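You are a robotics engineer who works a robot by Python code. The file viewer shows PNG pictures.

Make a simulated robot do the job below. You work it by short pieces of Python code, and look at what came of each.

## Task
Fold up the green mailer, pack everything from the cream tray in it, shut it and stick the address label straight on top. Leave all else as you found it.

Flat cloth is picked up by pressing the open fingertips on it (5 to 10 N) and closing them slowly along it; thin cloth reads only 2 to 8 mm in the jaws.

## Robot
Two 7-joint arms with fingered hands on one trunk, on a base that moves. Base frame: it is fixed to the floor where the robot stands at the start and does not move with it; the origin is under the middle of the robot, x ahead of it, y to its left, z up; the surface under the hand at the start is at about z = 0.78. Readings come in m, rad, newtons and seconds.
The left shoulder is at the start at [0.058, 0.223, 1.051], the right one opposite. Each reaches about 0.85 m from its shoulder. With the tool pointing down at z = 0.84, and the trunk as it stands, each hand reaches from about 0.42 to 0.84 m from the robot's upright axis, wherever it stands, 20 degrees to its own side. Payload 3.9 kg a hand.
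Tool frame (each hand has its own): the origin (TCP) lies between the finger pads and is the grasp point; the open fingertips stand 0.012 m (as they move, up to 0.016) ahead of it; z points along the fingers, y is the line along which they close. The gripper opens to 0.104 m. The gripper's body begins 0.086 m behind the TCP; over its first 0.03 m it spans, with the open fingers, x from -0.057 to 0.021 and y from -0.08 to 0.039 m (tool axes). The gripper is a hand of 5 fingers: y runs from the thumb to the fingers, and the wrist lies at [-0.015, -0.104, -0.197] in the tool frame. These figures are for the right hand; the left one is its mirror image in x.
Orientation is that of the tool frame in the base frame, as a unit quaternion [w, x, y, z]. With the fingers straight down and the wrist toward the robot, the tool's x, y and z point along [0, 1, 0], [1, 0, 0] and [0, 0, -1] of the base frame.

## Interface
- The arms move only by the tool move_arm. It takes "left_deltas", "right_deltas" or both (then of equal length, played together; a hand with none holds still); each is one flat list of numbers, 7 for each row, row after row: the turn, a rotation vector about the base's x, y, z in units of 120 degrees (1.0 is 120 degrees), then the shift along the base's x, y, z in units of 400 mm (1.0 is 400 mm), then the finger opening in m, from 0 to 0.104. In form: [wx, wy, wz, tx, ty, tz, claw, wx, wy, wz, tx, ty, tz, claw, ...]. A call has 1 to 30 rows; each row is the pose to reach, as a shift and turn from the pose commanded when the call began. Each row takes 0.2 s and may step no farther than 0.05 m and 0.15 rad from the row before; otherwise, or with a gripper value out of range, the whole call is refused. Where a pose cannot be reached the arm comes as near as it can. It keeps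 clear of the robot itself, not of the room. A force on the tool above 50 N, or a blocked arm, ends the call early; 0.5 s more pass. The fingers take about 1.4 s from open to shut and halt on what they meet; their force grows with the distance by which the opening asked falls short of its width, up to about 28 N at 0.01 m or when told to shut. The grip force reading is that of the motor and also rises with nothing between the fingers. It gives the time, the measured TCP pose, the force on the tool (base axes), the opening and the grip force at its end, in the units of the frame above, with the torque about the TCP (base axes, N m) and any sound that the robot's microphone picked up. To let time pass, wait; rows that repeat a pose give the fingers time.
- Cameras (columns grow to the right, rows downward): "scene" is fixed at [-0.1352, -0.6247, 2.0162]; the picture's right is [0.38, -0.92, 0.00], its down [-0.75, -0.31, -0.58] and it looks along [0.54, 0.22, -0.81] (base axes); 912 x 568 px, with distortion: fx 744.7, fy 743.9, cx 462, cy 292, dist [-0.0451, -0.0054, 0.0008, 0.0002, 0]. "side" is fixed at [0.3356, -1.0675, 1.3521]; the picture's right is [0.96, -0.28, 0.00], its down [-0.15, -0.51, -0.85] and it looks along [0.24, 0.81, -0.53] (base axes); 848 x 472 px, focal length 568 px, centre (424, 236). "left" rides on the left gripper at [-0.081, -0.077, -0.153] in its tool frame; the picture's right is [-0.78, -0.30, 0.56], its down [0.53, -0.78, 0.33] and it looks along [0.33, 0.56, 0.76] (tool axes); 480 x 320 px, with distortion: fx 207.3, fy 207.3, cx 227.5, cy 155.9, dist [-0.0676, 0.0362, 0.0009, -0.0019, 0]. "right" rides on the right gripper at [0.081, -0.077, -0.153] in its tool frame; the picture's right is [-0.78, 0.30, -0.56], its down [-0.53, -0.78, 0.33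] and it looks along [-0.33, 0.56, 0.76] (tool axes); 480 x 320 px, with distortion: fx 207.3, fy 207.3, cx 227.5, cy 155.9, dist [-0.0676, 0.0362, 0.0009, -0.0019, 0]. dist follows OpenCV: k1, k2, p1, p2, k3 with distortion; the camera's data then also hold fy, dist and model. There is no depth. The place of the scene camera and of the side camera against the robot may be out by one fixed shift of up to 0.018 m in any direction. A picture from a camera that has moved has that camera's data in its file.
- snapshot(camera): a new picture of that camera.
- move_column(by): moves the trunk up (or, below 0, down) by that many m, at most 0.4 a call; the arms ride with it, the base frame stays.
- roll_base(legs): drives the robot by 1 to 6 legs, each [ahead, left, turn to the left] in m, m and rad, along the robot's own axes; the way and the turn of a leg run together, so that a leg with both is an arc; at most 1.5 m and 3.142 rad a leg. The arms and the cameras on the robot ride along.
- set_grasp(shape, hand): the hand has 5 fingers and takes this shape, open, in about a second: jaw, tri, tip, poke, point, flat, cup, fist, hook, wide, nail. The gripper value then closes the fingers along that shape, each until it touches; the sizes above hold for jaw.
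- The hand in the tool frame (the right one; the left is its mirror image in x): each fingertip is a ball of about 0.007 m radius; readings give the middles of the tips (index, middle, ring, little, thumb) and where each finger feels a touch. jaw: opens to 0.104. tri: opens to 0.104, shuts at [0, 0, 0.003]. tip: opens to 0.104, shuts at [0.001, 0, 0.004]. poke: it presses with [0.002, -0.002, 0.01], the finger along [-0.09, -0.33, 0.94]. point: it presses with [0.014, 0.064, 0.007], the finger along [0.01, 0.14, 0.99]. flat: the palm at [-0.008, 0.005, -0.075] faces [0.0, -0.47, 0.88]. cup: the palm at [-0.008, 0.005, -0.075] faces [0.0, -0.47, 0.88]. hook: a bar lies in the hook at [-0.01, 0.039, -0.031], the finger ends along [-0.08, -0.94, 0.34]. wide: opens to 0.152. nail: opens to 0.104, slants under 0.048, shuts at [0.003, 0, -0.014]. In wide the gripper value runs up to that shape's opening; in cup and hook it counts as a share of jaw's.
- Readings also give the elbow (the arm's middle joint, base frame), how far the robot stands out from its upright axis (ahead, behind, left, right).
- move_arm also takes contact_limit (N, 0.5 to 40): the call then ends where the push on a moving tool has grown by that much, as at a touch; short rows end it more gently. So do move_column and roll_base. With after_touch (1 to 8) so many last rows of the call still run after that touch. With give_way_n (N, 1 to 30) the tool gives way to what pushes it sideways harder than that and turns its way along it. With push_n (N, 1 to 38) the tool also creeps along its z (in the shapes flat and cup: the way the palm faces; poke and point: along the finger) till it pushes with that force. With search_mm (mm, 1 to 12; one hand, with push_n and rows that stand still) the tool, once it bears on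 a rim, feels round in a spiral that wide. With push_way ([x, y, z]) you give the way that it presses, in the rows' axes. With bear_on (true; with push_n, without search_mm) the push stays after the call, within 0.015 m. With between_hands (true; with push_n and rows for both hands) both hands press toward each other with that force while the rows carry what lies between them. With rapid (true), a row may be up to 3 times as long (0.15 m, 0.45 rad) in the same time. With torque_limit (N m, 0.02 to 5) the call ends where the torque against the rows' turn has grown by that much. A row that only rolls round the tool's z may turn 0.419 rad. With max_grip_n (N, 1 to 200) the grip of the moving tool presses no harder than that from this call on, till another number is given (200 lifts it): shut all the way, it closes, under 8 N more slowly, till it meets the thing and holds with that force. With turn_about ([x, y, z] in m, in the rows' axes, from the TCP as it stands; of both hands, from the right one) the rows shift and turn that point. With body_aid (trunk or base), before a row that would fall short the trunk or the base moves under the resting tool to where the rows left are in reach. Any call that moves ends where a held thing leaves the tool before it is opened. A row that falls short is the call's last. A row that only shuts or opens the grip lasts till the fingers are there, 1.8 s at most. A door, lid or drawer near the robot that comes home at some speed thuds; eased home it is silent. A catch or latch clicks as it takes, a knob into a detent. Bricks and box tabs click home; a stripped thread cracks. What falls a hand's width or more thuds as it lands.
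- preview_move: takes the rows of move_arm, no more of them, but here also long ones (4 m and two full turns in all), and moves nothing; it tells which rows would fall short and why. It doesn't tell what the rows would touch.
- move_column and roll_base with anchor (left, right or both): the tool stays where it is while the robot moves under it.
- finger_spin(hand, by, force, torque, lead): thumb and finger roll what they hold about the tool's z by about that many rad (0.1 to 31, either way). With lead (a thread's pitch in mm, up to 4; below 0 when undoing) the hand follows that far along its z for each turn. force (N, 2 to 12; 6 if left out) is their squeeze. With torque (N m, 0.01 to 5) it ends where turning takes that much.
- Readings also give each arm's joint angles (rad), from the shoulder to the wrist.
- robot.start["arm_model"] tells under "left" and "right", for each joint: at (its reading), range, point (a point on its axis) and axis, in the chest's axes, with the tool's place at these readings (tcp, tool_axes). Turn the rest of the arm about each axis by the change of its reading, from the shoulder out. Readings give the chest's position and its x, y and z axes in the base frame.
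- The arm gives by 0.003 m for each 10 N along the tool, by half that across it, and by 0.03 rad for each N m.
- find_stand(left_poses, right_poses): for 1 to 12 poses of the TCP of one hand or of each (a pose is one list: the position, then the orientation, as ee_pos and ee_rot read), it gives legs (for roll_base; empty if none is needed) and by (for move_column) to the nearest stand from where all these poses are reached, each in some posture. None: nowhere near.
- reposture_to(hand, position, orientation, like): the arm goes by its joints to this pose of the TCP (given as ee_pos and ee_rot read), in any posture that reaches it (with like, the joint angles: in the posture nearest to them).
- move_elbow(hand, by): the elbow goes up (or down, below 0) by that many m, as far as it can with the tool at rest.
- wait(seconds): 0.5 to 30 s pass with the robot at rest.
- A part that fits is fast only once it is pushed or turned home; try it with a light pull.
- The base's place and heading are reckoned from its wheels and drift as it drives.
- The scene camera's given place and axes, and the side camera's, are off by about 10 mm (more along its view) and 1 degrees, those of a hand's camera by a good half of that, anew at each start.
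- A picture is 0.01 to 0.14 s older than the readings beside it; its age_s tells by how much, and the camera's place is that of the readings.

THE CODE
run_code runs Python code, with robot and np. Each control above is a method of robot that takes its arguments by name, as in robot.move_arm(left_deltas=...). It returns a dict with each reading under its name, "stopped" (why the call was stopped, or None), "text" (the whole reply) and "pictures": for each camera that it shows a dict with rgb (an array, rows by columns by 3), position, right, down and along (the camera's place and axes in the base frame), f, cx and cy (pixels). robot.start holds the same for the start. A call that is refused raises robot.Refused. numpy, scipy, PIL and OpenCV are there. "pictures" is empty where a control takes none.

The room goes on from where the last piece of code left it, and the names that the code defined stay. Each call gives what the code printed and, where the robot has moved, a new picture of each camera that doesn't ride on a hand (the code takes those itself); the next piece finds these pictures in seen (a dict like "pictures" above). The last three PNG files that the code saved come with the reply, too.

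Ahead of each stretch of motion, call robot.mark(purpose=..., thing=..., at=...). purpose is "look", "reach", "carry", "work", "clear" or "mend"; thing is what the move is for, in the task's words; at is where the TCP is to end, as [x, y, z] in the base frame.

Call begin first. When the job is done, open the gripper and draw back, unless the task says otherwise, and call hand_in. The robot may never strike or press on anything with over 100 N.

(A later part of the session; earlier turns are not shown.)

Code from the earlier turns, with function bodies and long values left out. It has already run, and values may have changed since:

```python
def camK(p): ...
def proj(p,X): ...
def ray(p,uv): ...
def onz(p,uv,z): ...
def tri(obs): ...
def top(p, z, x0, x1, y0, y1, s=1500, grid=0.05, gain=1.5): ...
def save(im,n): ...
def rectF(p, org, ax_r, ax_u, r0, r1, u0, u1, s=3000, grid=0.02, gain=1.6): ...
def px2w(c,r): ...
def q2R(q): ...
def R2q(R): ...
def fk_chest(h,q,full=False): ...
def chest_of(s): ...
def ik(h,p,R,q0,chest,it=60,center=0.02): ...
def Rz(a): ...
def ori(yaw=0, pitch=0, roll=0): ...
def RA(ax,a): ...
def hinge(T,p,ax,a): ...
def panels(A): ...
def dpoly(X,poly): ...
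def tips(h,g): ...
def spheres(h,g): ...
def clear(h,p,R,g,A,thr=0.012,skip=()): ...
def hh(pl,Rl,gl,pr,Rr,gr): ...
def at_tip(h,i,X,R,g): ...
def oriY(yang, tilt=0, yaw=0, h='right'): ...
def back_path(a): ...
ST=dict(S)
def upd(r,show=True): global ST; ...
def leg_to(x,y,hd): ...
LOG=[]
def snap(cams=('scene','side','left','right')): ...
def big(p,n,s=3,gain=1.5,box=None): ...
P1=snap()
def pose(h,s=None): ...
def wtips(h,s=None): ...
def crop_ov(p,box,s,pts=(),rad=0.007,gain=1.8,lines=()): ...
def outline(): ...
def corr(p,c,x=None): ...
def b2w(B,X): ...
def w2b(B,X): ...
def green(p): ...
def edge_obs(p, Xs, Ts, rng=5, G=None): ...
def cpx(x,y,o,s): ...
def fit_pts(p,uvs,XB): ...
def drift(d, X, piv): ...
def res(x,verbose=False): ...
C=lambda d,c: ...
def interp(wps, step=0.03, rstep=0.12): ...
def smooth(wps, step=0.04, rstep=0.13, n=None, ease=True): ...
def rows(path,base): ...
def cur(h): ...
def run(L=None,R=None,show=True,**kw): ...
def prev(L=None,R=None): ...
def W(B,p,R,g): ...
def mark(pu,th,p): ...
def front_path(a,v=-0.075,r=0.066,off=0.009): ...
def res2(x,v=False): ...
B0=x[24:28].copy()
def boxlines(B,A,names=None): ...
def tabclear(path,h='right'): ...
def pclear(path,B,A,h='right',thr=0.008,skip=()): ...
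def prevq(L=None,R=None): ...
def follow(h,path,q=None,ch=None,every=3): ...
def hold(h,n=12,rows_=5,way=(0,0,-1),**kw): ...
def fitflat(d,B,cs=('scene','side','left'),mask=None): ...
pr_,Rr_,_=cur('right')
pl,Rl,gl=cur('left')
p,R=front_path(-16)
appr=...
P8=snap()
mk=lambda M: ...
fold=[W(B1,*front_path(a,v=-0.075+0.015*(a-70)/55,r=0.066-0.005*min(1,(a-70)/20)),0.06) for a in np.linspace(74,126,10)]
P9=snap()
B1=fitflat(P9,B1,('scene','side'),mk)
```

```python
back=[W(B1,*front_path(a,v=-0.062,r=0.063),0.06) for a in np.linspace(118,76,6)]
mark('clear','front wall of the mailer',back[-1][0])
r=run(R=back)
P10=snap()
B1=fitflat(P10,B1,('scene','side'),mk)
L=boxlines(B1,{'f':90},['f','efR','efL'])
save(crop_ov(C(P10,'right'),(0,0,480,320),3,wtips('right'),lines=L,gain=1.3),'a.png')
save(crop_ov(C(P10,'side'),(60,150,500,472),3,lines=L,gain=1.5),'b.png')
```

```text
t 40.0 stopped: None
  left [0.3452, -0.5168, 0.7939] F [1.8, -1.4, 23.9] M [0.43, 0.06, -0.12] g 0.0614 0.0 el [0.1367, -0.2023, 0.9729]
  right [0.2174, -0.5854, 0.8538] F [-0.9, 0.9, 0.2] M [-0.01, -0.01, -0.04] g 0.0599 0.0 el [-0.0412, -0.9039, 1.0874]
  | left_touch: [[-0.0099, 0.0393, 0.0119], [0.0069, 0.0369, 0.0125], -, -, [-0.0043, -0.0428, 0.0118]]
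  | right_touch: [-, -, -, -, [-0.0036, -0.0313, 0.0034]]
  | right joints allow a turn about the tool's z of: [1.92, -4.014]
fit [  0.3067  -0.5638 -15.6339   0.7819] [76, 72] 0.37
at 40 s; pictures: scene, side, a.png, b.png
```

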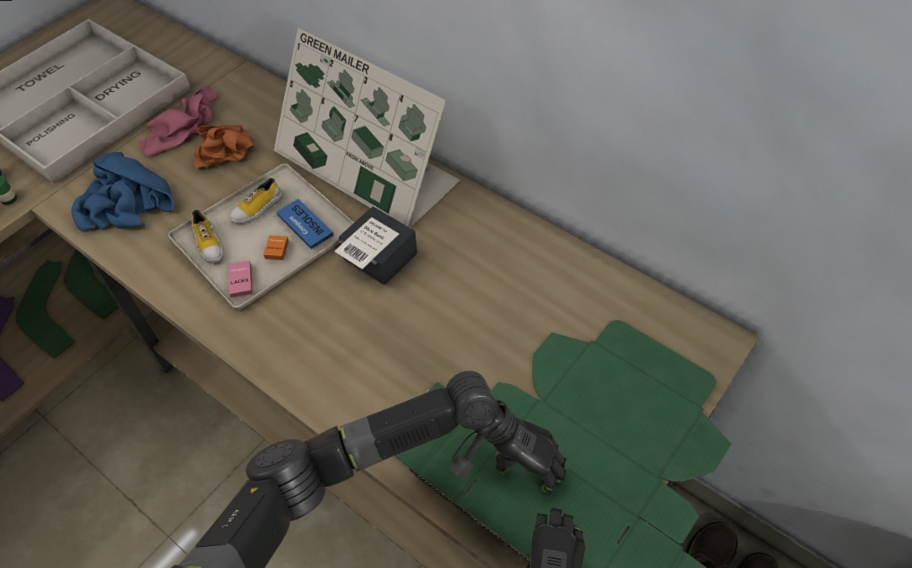

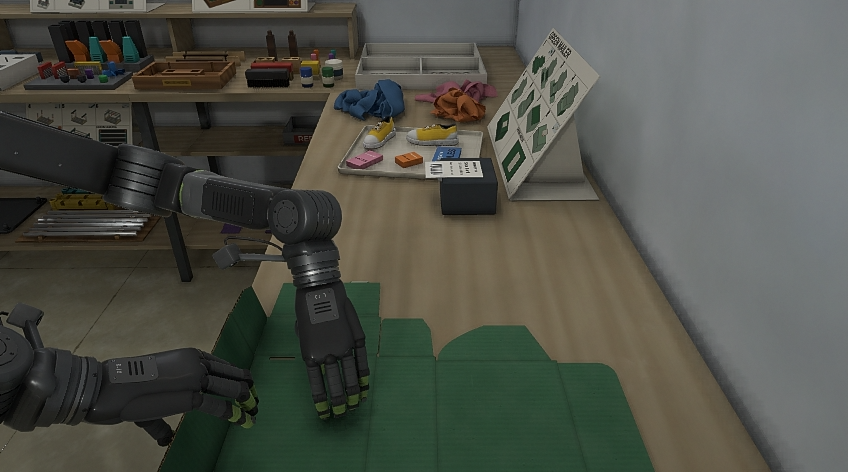

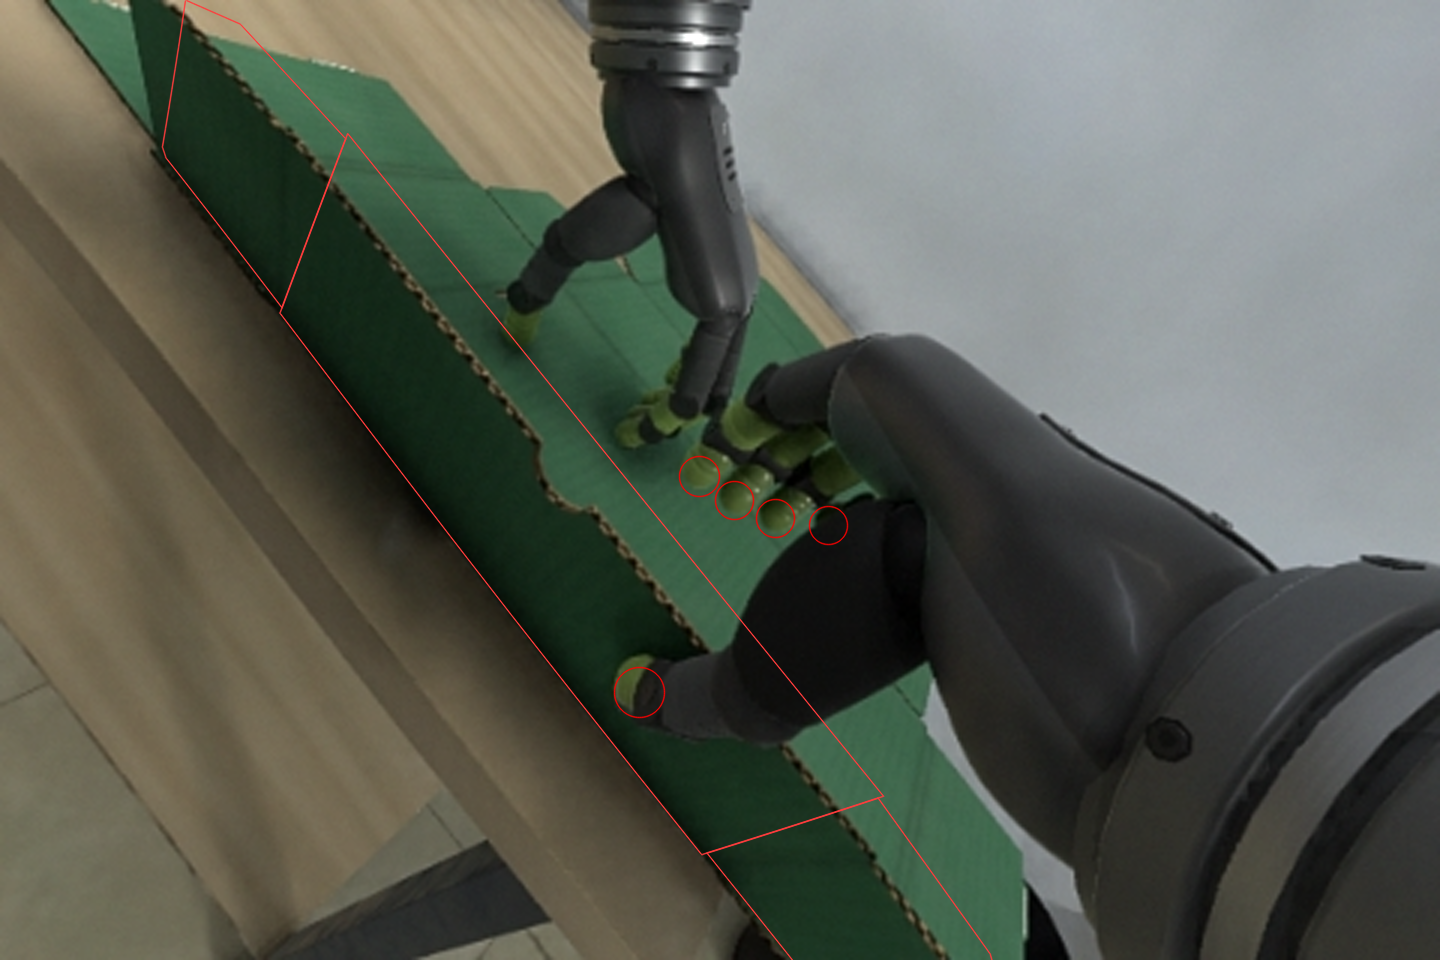

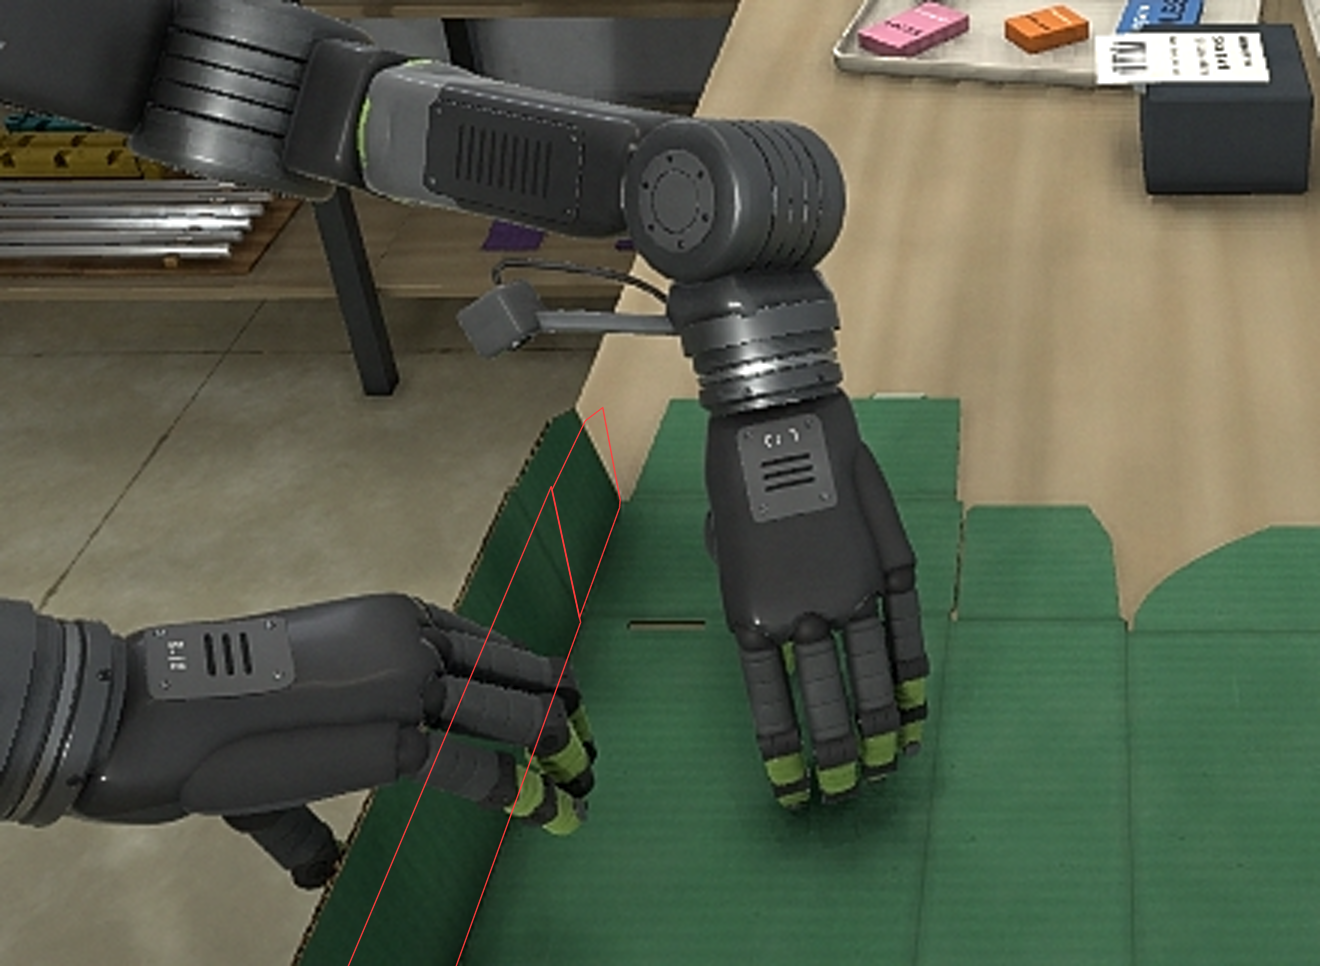

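```python
def favg(h,n=20):
    F=[];M=[]
    for i in range(n):
        r=robot.snapshot(camera='right'); F.append(r[h+'_contact_force']); M.append(r[h+'_moment'])
    upd(r,False); F=np.array(F)
    print(h,'t',r['time'],'F(box)',np.round(F.mean(0)@Rz(B1[2]),2),'sd',np.round(F.std(0),2),'M',np.round(np.mean(M,0)@Rz(B1[2]),3)); return F.mean(0)
favg('right')
for k in (8,9,10):
    s=LOG[k]['st']; print(k,np.round(np.array(s['right_contact_force'])@Rz(B1[2]),1),np.round(np.array(s['right_moment'])@Rz(B1[2]),2))
```

```text
Traceback (most recent call last):
  File "code27", line 8, in <module>
    favg('right')
    ~~~~^^^^^^^^^
  File "code27", line 5, in favg
    r=robot.snapshot(camera='right'); F.append(r[h+'_contact_force']); M.append(r[h+'_moment'])
                                               ~^^^^^^^^^^^^^^^^^^^^
KeyError: 'right_contact_force'
at 40 s; pictures: none, as the robot has not moved
```

```python
print(robot.snapshot(camera='right').keys())
r=upd(robot.wait(seconds=1.0))
print(np.round(np.array(r['right_contact_force'])@Rz(B1[2]),2))
for k in (8,9,10):
    s=LOG[k]['st']; print(k,np.round(np.array(s['right_contact_force'])@Rz(B1[2]),1),np.round(np.array(s['right_moment'])@Rz(B1[2]),2))
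```

```text
dict_keys(['stopped', 'text', 'taken', 'pictures'])
t 41.0 stopped: None
  left [0.3454, -0.5168, 0.7938] F [1.3, -0.6, 23.7] M [0.36, 0.02, -0.09] g 0.0595 0.1 el [0.1355, -0.2024, 0.9689]
  right [0.2175, -0.5857, 0.8533] F [-0.4, -0.2, -1.1] M [0.01, -0.05, -0.02] g 0.0591 0.0 el [-0.0412, -0.9039, 1.0874]
  | left_touch: [-, [0.0068, 0.0362, 0.0112], -, -, [-0.0039, -0.043, 0.0115]]
  | right_touch: [-, -, -, -, [-0.0032, -0.0318, 0.0023]]
[-0.33 -0.3  -1.1 ]
8 [-2.9 -2.3 -2.7] [ 0.06 -0.11  0.  ]
9 [-2.3 -2.1  1.4] [-0.05  0.06 -0.03]
10 [-1.1  0.6  0.2] [-0.01 -0.01 -0.04]
at 41 s; pictures: scene, side
```

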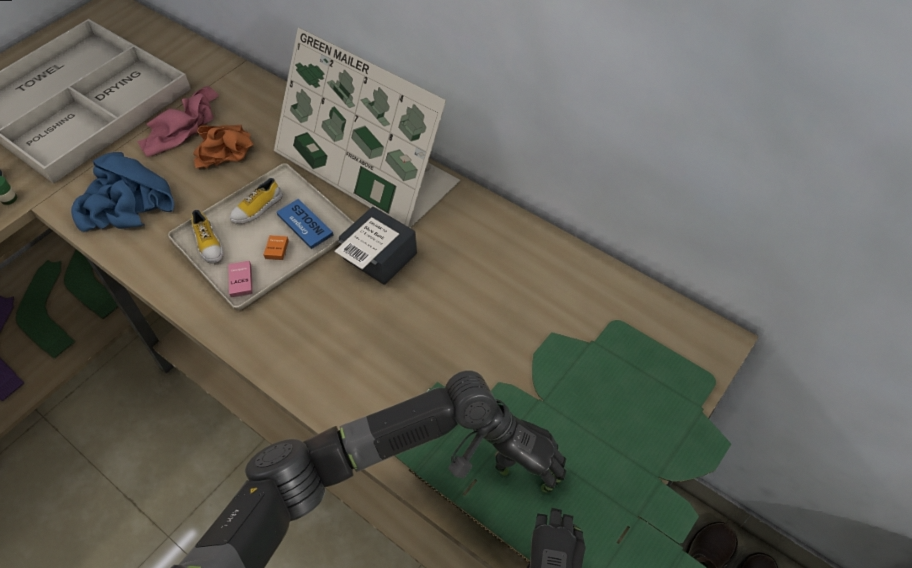

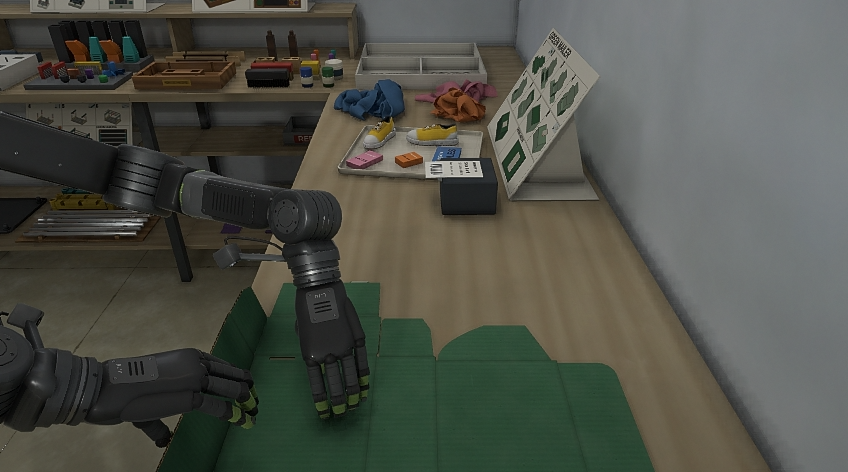

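```python
back=[W(B1,*front_path(a,v=-0.066,r=0.063),0.06) for a in np.linspace(68,50,3)]
mark('clear','front wall of the mailer',back[-1][0])
r=run(R=back)
P11=snap()
L=sum([boxlines(B1,{'f':a},['f','efR','efL']) for a in (60,70)],[])
save(crop_ov(C(P11,'right'),(0,0,480,320),3,wtips('right'),lines=L,gain=1.3),'a.png')
save(crop_ov(C(P11,'side'),(100,270,340,472),5,lines=L,gain=1.8),'b.png')
```

```text
t 42.2 stopped: None
  left [0.3453, -0.5165, 0.794] F [1.3, -0.3, 24.4] M [0.31, 0.04, -0.08] g 0.0608 0.0 el [0.1352, -0.2013, 0.9741]
  right [0.1923, -0.5838, 0.8466] F [0.2, -0.8, 0.5] M [-0.01, 0.02, -0.03] g 0.06 0.1 el [-0.0664, -0.9158, 1.0479]
  | left_touch: [[-0.01, 0.0399, 0.0107], [0.0073, 0.037, 0.0125], -, -, [-0.0035, -0.0432, 0.0107]]
  | right joints allow a turn about the tool's z of: [1.222, -3.84]
at 42 s; pictures: scene, side, a.png, b.png
```

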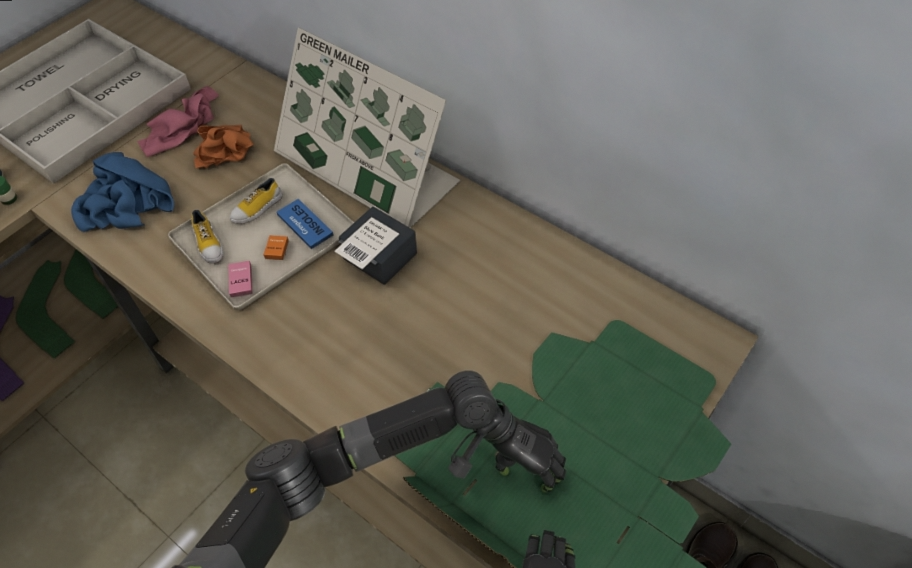

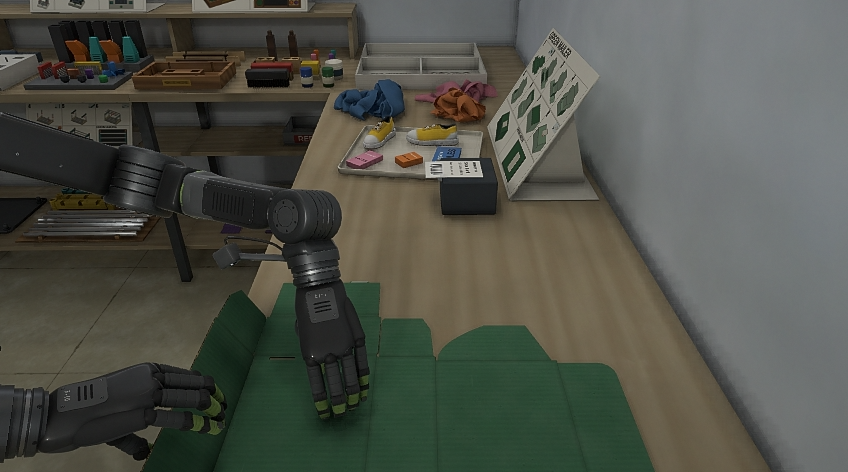

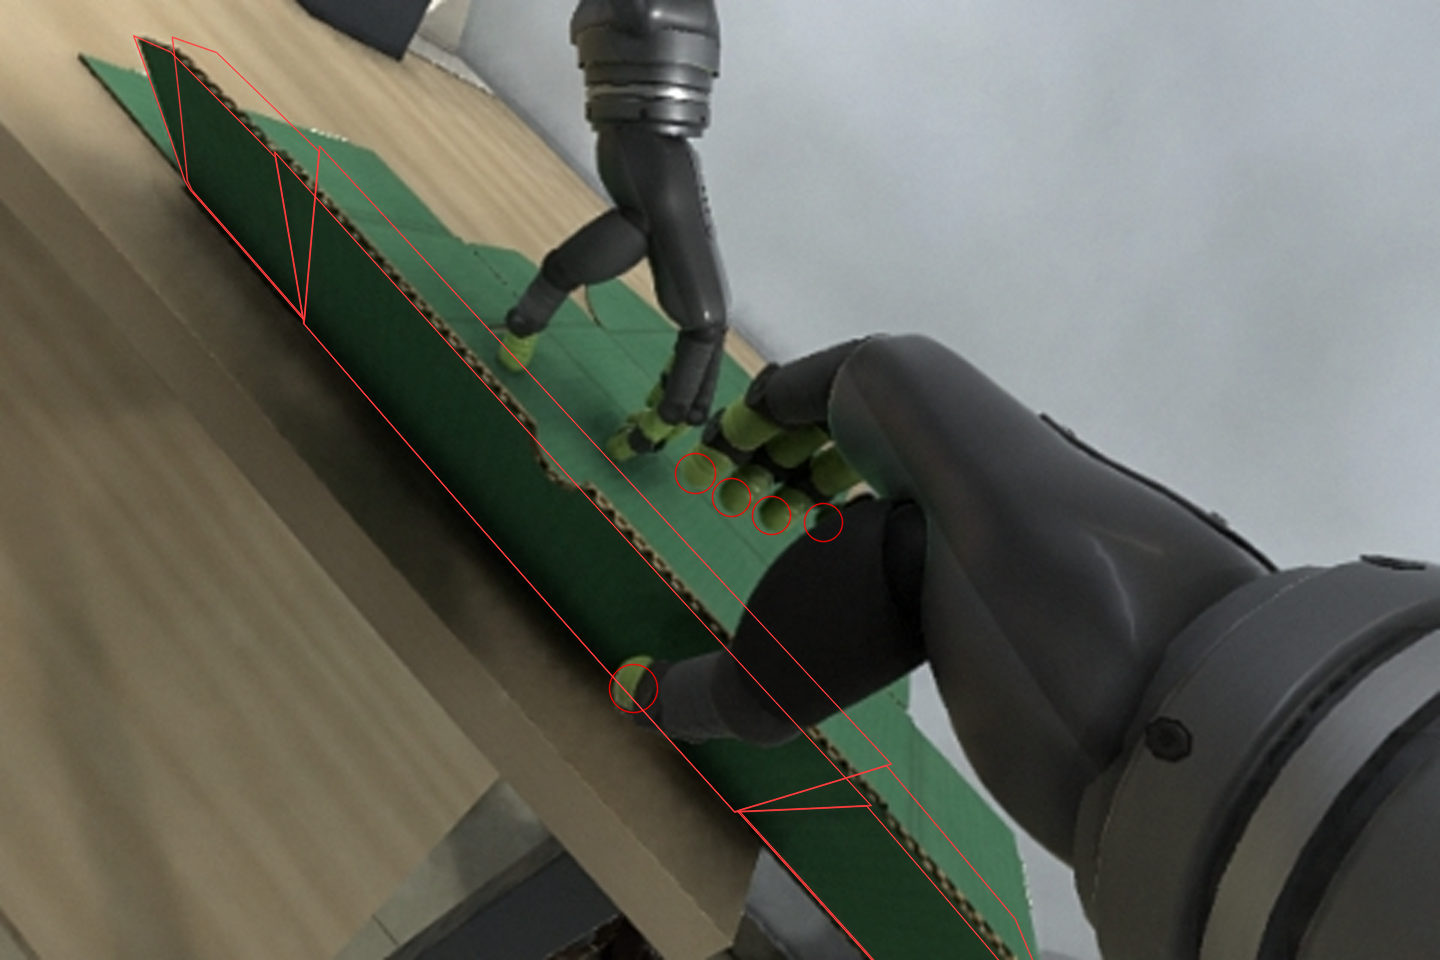

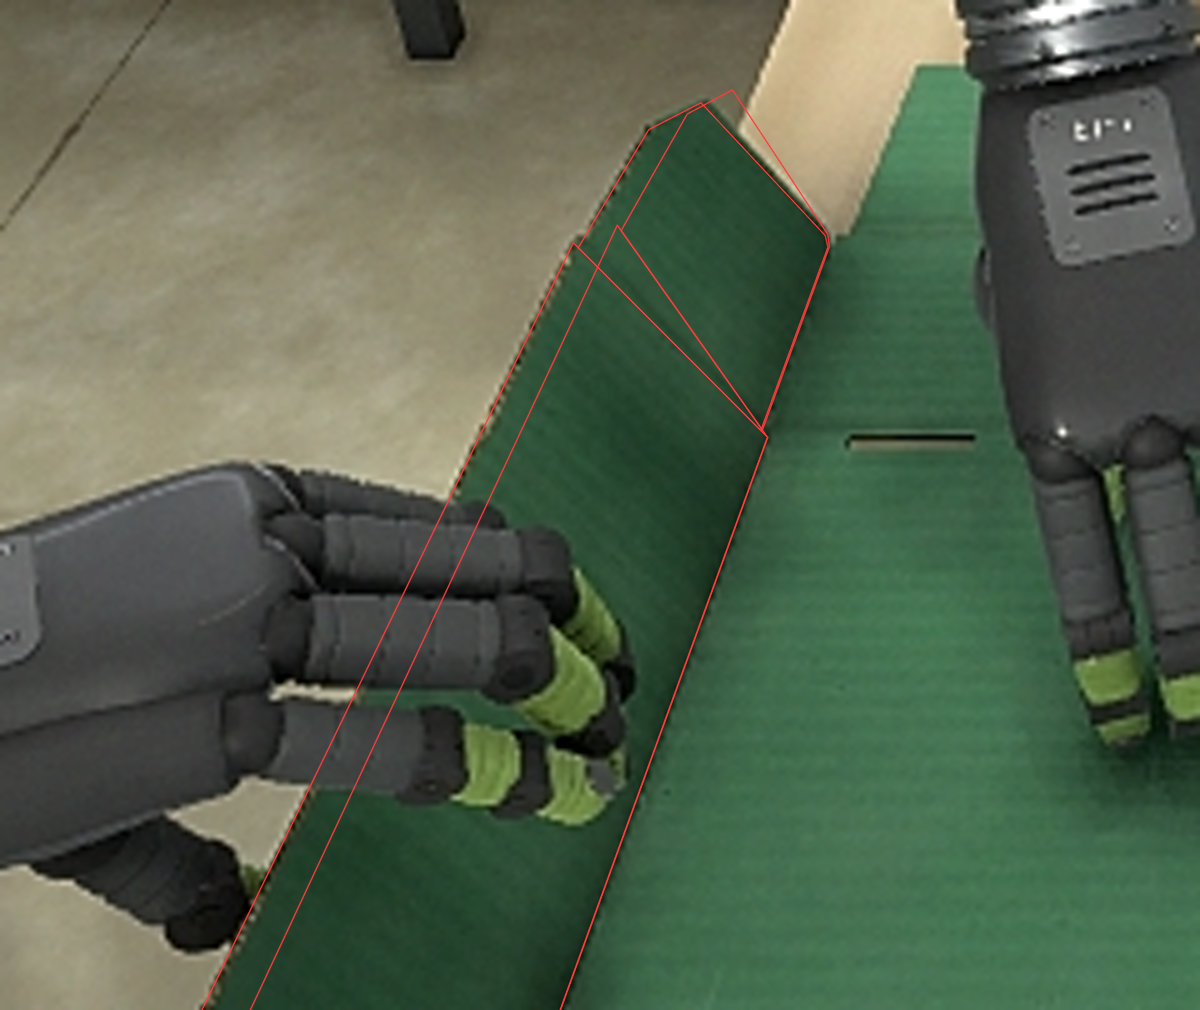

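```python
def front2(a,v=-0.082,r=0.062,off=0.009):
    ar=np.radians(a); d=np.array([-np.cos(ar),0,np.sin(ar)]); n=np.array([-np.sin(ar),0,-np.cos(ar)])
    R=ori(28,np.interp(a,[50,110,170],[29,18,18]))
    return at_tip('right',4,np.array([-.0865,v,.001])+r*d+off*n,R,0.06),R
f1=[W(B1,*front2(a,v=np.interp(a,[50,90],[-0.066,-0.082])),0.06) for a in np.linspace(60,128,8)]
f2=[W(B1,*front2(a),0.06) for a in np.linspace(132,170,9)]
print([hh(*cur('left'),*w) for w in f2[::2]]); pclear(f2[-1:],B1,{'f':170}); print(prevq(R=f1+f2))
mark('work','front wall of the mailer',f2[-1][0])
r=run(R=f1); r=run(R=f2,contact_limit=9)
P12=snap()
L=sum([boxlines(B1,{'f':a},['f','efR','efL']) for a in (150,170)],[])
save(crop_ov(C(P12,'right'),(0,0,480,320),3,wtips('right'),lines=L,gain=1.3),'a.png')
```

```text
[(47, 'ix', 'ixT'), (43, 'ix', 'ixT'), (40, 'ix', 'ixT'), (37, 'ix', 'ixT'), (37, 'ix', 'ix')]
0 [(1, 'f', 'thT'), (5, 'f', 'th')]
every row is in reach
t 44.2 stopped: None
  left [0.3451, -0.5164, 0.7939] F [1.9, 0.0, 23.7] M [0.2, 0.04, -0.07] g 0.0604 0.0 el [0.1352, -0.2013, 0.9741]
  right [0.2662, -0.6213, 0.8507] F [-5.0, 1.3, 0.2] M [0.02, 0.14, -0.09] g 0.0597 0.0 el [-0.0406, -0.9108, 1.1033]
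  | left_touch: [[-0.0097, 0.0398, 0.0115], [0.0076, 0.0379, 0.0122], -, -, [-0.0043, -0.0426, 0.0107]]
  | right_touch: [-, -, -, -, [-0.0046, -0.0395, 0.0096]]
  | right joints allow a turn about the tool's z of: [2.269, -5.934]
t 45.9 stopped: stopped in row 5 (right hand): the force on the tool changed by as much as was asked; the commanded pose now lies on the row's line, as far along as the tool got
  left [0.3451, -0.5164, 0.794] F [2.7, -0.8, 24.1] M [0.29, 0.03, -0.01] g 0.0601 0.1 el [0.1355, -0.2026, 0.9708]
  right [0.2764, -0.6224, 0.8474] F [-5.6, 0.6, 4.3] M [-0.06, 0.2, -0.11] g 0.0605 0.2 el [-0.0395, -0.9032, 1.1049]
  | left_touch: [[-0.0104, 0.0388, 0.0121], [0.0065, 0.0368, 0.0123], -, -, [-0.0044, -0.0425, 0.0111]]
  | right_touch: [-, -, -, -, [-0.0057, -0.0425, 0.0117]]
  | right joints allow a turn about the tool's z of: [2.443, -5.934]
  | stopped in row 5 (right hand): the force on the tool changed by as much as was asked; the commanded pose now lies on the row's line, as far along as the tool got
at 46 s; pictures: scene, side, a.png
```

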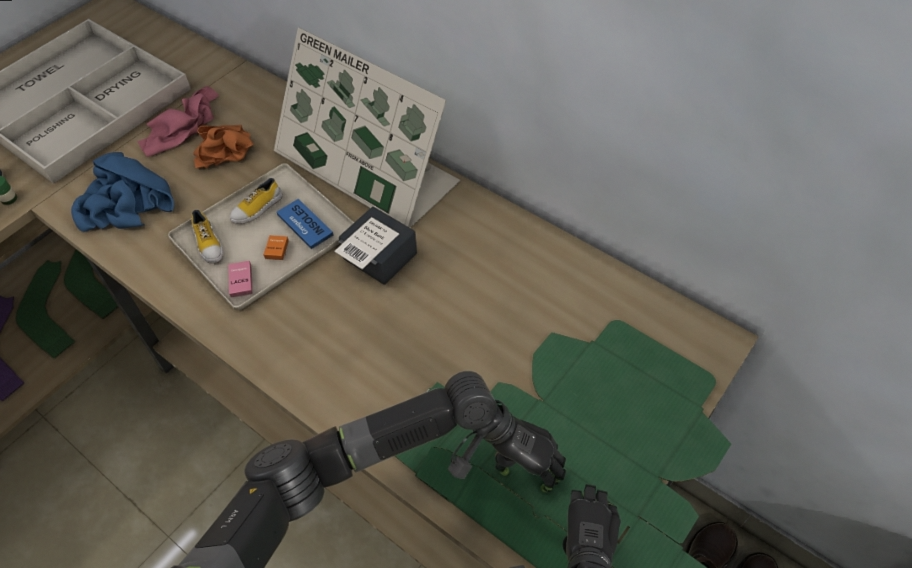

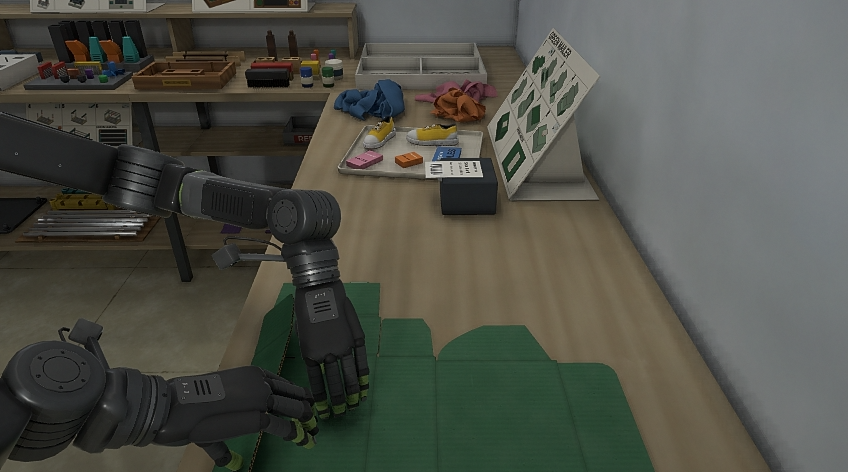

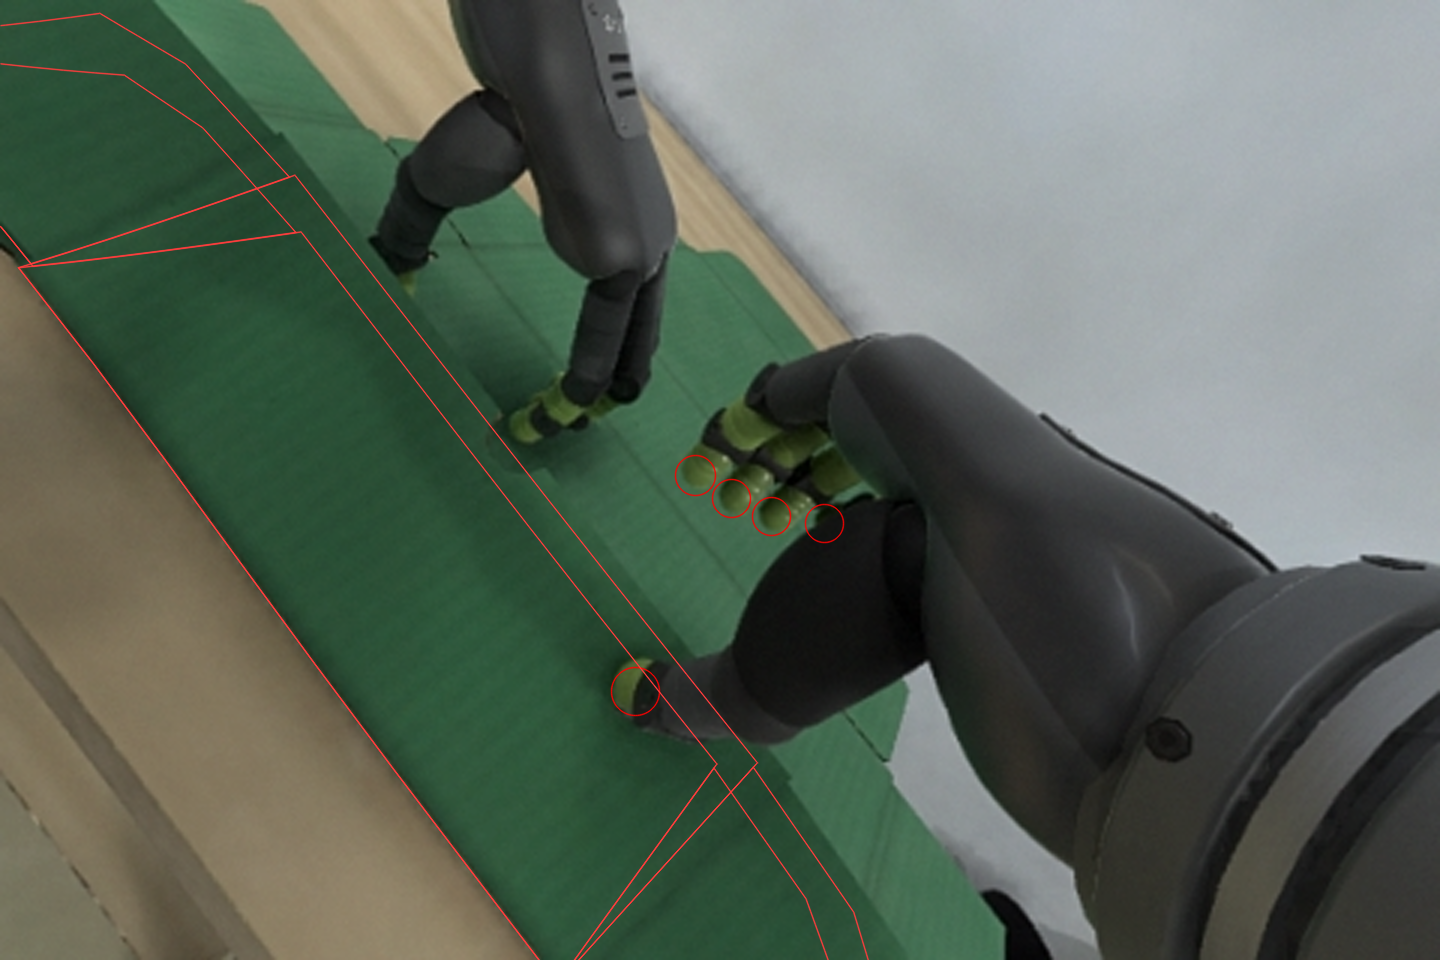

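```python
r=upd(robot.wait(seconds=5.0))
back=[W(B1,*front2(a),0.06) for a in np.linspace(128,58,8)]
mark('clear','front wall of the mailer',back[-1][0])
r=run(R=back)
P13=snap()
B1=fitflat(P13,B1,('scene','side'),mk)
L=sum([boxlines(B1,{'f':a},['f','efR','efL']) for a in (70,80)],[])
save(crop_ov(C(P13,'right'),(0,0,480,320),3,wtips('right'),lines=L,gain=1.3),'a.png')
save(crop_ov(C(P13,'side'),(100,270,340,472),5,lines=L,gain=1.8),'b.png')
```

```text
t 50.9 stopped: None
  left [0.3449, -0.5151, 0.7944] F [1.7, 1.1, 24.4] M [0.0, 0.12, -0.15] g 0.0596 0.2 el [0.1355, -0.2026, 0.9708]
  right [0.276, -0.6221, 0.8472] F [-4.8, -0.1, 4.8] M [-0.06, 0.29, -0.07] g 0.0614 0.0 el [-0.0369, -0.9073, 1.1036]
  | left_touch: [[-0.0103, 0.0392, 0.0125], [0.007, 0.0355, 0.0123], -, -, [-0.0037, -0.0423, 0.011]]
  | right_touch: [-, -, -, -, [-0.0057, -0.041, 0.0115]]
t 53.1 stopped: None
  left [0.3459, -0.5162, 0.7946] F [1.0, -0.1, 24.6] M [0.33, 0.01, -0.09] g 0.0628 0.0 el [0.134, -0.2014, 0.9697]
  right [0.1959, -0.6035, 0.8476] F [-0.8, 0.4, -0.5] M [-0.02, 0.0, 0.0] g 0.0591 0.1 el [-0.0821, -0.9297, 1.0565]
  | left_touch: [[-0.01, 0.0387, 0.0113], [0.0075, 0.0378, 0.0123], -, -, [-0.0038, -0.0435, 0.0129]]
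  | right joints allow a turn about the tool's z of: [1.745, -4.189]
fit [  0.3067  -0.5638 -15.6126   0.7819] [76, 72] 0.36
at 53 s; pictures: scene, side, a.png, b.png
```

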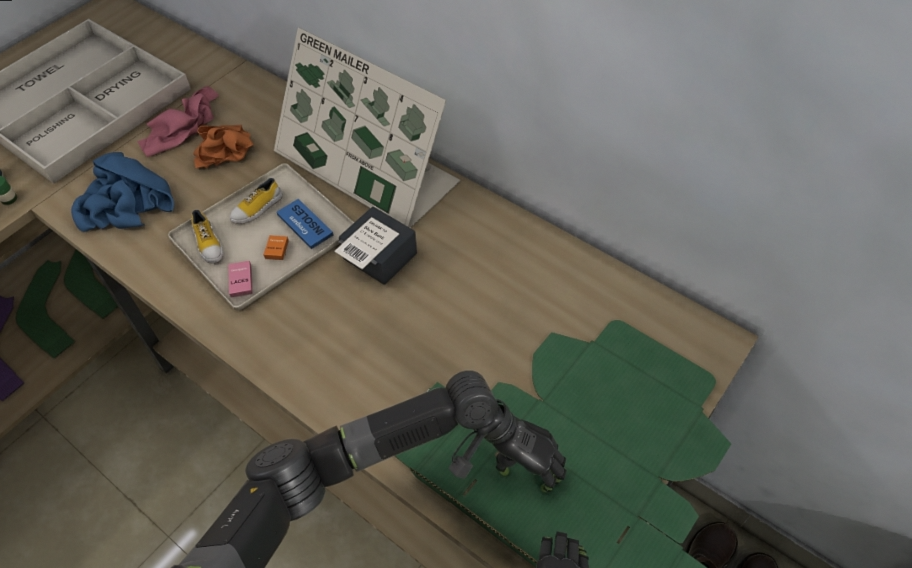

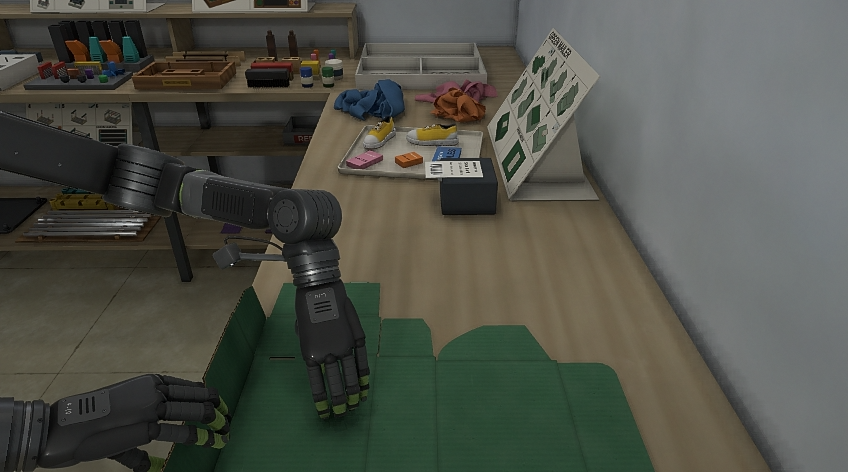

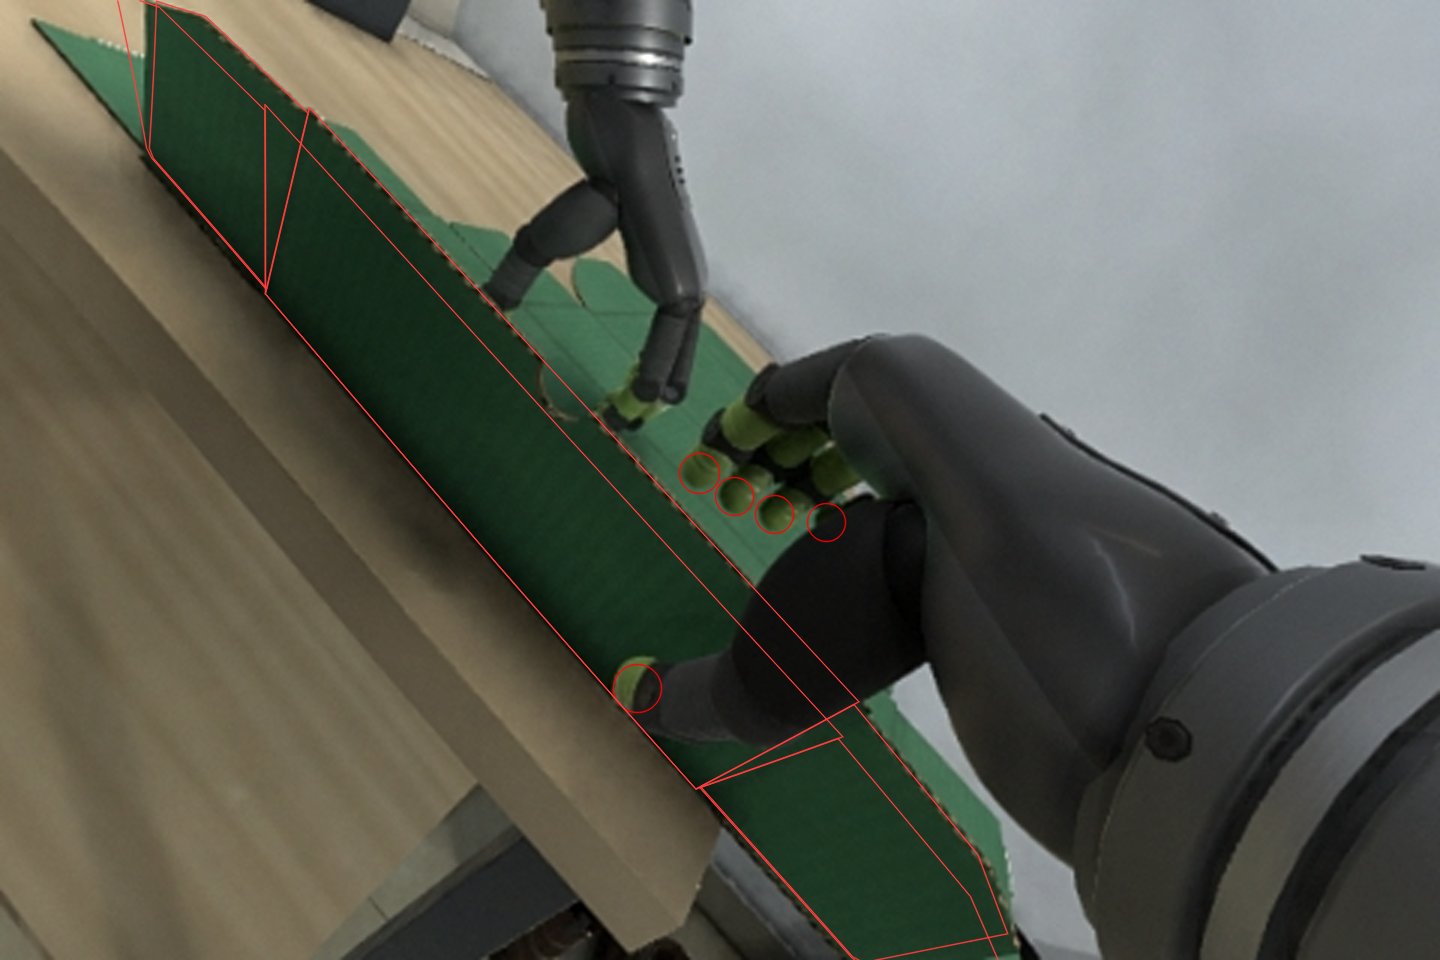

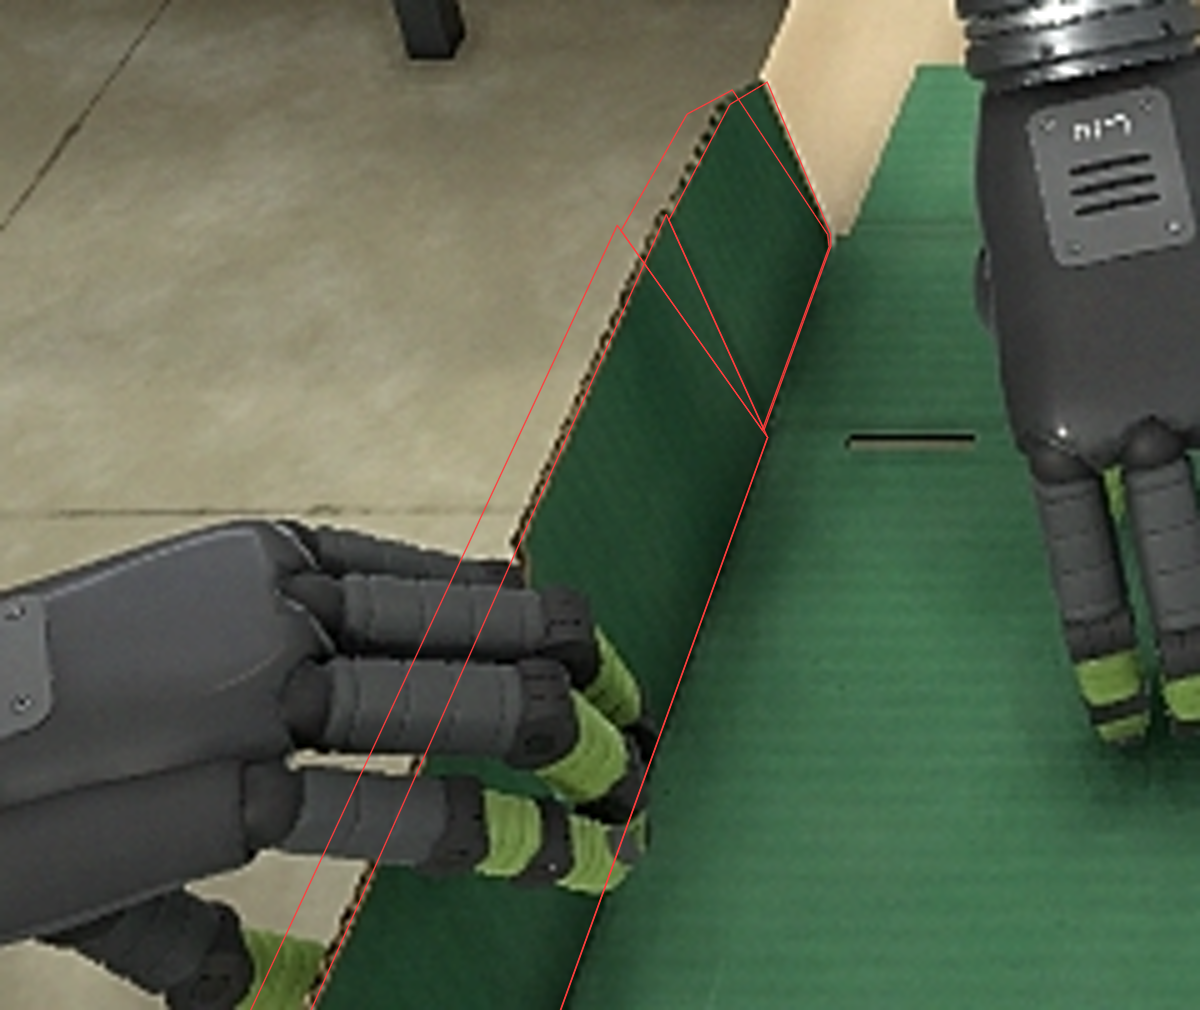

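```python
print('leg foot',np.round(w2b(B1,onz(C(P1,'right'),np.array([(138,547),(152,535)])/3,0)),3))
for z in (0.1,0.2,0.3):
    X=onz(C(P1,'left'),np.array([(1180,875),(1100,892),(1290,887),(1055,940)])/3,z); print(z,np.round(np.linalg.norm(X[:,:2]-np.array(ST['robot x, y, heading'][:2]),axis=1),3))
print('robot in box',np.round(w2b(B1,np.r_[ST['robot x, y, heading'][:2],0]),3))
print('table',np.round(w2b(B1,b2w(B0,[(-0.195,-0.274,0),(-0.218,0.162,0),(0.472,-0.243,0)])),3))
PANS=[panels({'f':79,'b':b,'lid':l}) for b,l in [(110,5),(125,8),(138,9)]]
def mind(h,p,R,g,pans,names):
    Cs,r,nm=spheres(h,g); X=p+Cs@R.T; best=(9,)
    for pa in pans:
        for n in names:
            d=dpoly(X,pa[n])-r
            if d.min()<best[0]: best=(round(float(d.min()),4),n,str(nm[d.argmin()]))
    return best
out=[]
for g in (0.08,0.104):
 for yaw in (-60,-70,-80,-90,-100):
  for u in np.arange(-0.07,-0.02,0.01):
   for vf in (0.095,0.105,0.115):
    R=ori(yaw); p=at_tip('left',1,[u,vf,0.009],R,g)
    T=p+tips('left',g)@R.T
    if T[:,0].min()<-0.075: continue
    out.append((mind('left',p,R,g,PANS,['b','lid','dL','ebL','tuck']),mind('left',p,R,g,PANS[:1],['f','efL']),g,yaw,round(u,3),vf,np.round(T[[0,4],:2],3).tolist()))
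out.sort(key=lambda o:-min(o[0][0],o[1][0]+0.005))
for o in out[:12]: print(o)
```

```text
leg foot [[-0.085 -0.134 -0.782]
 [-0.06  -0.137 -0.782]]
0.1 [0.258 0.265 0.261 0.264]
0.2 [0.275 0.278 0.276 0.27 ]
0.3 [0.291 0.291 0.29  0.279]
robot in box [-0.551 -0.04  -0.782]
table [[-0.126 -0.145  0.   ]
 [-0.136  0.292  0.   ]
 [ 0.541 -0.135  0.   ]]
((-0.0138, 'dL', 'palm'), (0.0237, 'f', 'ixT'), 0.104, -90, np.float64(-0.04), 0.115, [[-0.057, 0.115], [-0.051, 0.234]])
((-0.0141, 'dL', 'palm'), (0.0235, 'efL', 'thT'), 0.08, -80, np.float64(-0.03), 0.115, [[-0.047, 0.112], [-0.057, 0.207]])
((-0.015, 'dL', 'palm'), (0.0128, 'efL', 'th'), 0.104, -80, np.float64(-0.04), 0.115, [[-0.057, 0.112], [-0.071, 0.23]])
((-0.0151, 'dL', 'palm'), (0.0137, 'efL', 'thT'), 0.08, -80, np.float64(-0.04), 0.115, [[-0.057, 0.112], [-0.067, 0.207]])
((-0.0153, 'dL', 'palm'), (0.0202, 'efL', 'th'), 0.104, -80, np.float64(-0.03), 0.105, [[-0.047, 0.102], [-0.061, 0.22]])
((-0.0153, 'dL', 'palm'), (0.0224, 'efL', 'th'), 0.104, -80, np.float64(-0.03), 0.115, [[-0.047, 0.112], [-0.061, 0.23]])
((-0.0155, 'dL', 'palm'), (0.0141, 'f', 'ixT'), 0.104, -100, np.float64(-0.05), 0.105, [[-0.067, 0.108], [-0.04, 0.224]])
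((-0.0155, 'dL', 'palm'), (0.0141, 'f', 'ixT'), 0.104, -100, np.float64(-0.05), 0.115, [[-0.067, 0.118], [-0.04, 0.234]])
((-0.0156, 'dL', 'palm'), (0.0239, 'f', 'ixT'), 0.104, -100, np.float64(-0.04), 0.115, [[-0.057, 0.118], [-0.03, 0.234]])
((-0.0159, 'dL', 'palm'), (0.0138, 'f', 'ixT'), 0.08, -90, np.float64(-0.05), 0.115, [[-0.067, 0.115], [-0.061, 0.21]])
((-0.0159, 'dL', 'palm'), (0.0106, 'efL', 'th'), 0.104, -80, np.float64(-0.04), 0.105, [[-0.057, 0.102], [-0.071, 0.22]])
((-0.0159, 'dL', 'palm'), (0.0138, 'f', 'ixT'), 0.104, -90, np.float64(-0.05), 0.105, [[-0.067, 0.105], [-0.061, 0.224]])
at 53 s; pictures: none, as the robot has not moved
```

```python
def Wb(u,v,w,R,g,B=None): return W(B1 if B is None else B,np.array([u,v,w],float),R,g)
pl,Rl,gl=cur('left'); pb=w2b(B1,pl)
pathR=smooth([cur('right'),Wb(-0.115,-0.10,0.135,ori(38,15),0.07),Wb(-0.05,-0.26,0.125,ori(62,6),0.09),Wb(0.05,-0.35,0.08,ori(80,0),0.104)])
pathL=smooth([(pl,Rl,gl),Wb(pb[0]-0.005,pb[1]+0.01,0.085,ori(-76,5),0.07),Wb(-0.05,0.10,0.14,ori(-84,18),0.09),Wb(-0.145,0.125,0.14,ori(-90,25),0.104)],n=len(pathR))
A={'f':79}
pclear(pathR,B1,A); pclear(pathL,B1,A,'left'); msg=prevq(L=pathL,R=pathR); print(msg,len(pathR),len(pathL))
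if msg.startswith('every'):
    mark('reach','back wall of the mailer',pathR[-1][0])
    r=run(L=pathL,R=pathR,max_grip_n=200)
    r=upd(robot.set_grasp(shape='flat',hand='left'),False); r=upd(robot.set_grasp(shape='flat',hand='right'))
    print(ST['left_fingertips'],ST['right_fingertips'])
    P14=snap(); big(P14['left'],'a.png'); big(P14['right'],'b.png')
```

```text
every row is in reach 12 12
t 56.3 stopped: None
  left [0.1993, -0.4002, 0.906] F [-0.1, 0.3, 0.2] M [-0.03, 0.01, 0.02] g 0.1008 0.0 el [0.0388, -0.0359, 0.9635]
  right [0.2639, -0.9136, 0.8601] F [0.0, -0.1, -0.2] M [-0.01, 0.0, 0.02] g 0.0964 0.1 el [-0.052, -0.9265, 1.1206]
  | left joints allow a turn about the tool's z of: [2.443, -3.316]
  | right joints allow a turn about the tool's z of: [1.047, -0.175]
t 59.0 stopped: None
  left [0.1993, -0.4003, 0.9058] F [-0.7, 0.6, 0.4] M [0.0, 0.01, 0.03] g 0.0 0.1 el [0.0439, -0.0395, 0.9608]
  right [0.2642, -0.914, 0.8599] F [0.1, -0.3, -0.6] M [-0.01, -0.02, -0.01] g 0.0002 0.0 el [-0.052, -0.9265, 1.1206]
[[-0.0126, 0.096, -0.0235], [0.0104, 0.1056, -0.0197], [0.0334, 0.097, -0.0242], [0.0552, 0.076, -0.036], [-0.0401, 0.0569, -0.0472]] [[0.0103, 0.0931, -0.0202], [-0.0105, 0.1039, -0.0174], [-0.0322, 0.0949, -0.0208], [-0.0534, 0.0722, -0.0333], [0.0479, 0.0521, -0.0447]]
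at 59 s; pictures: scene, side, a.png, b.png
```

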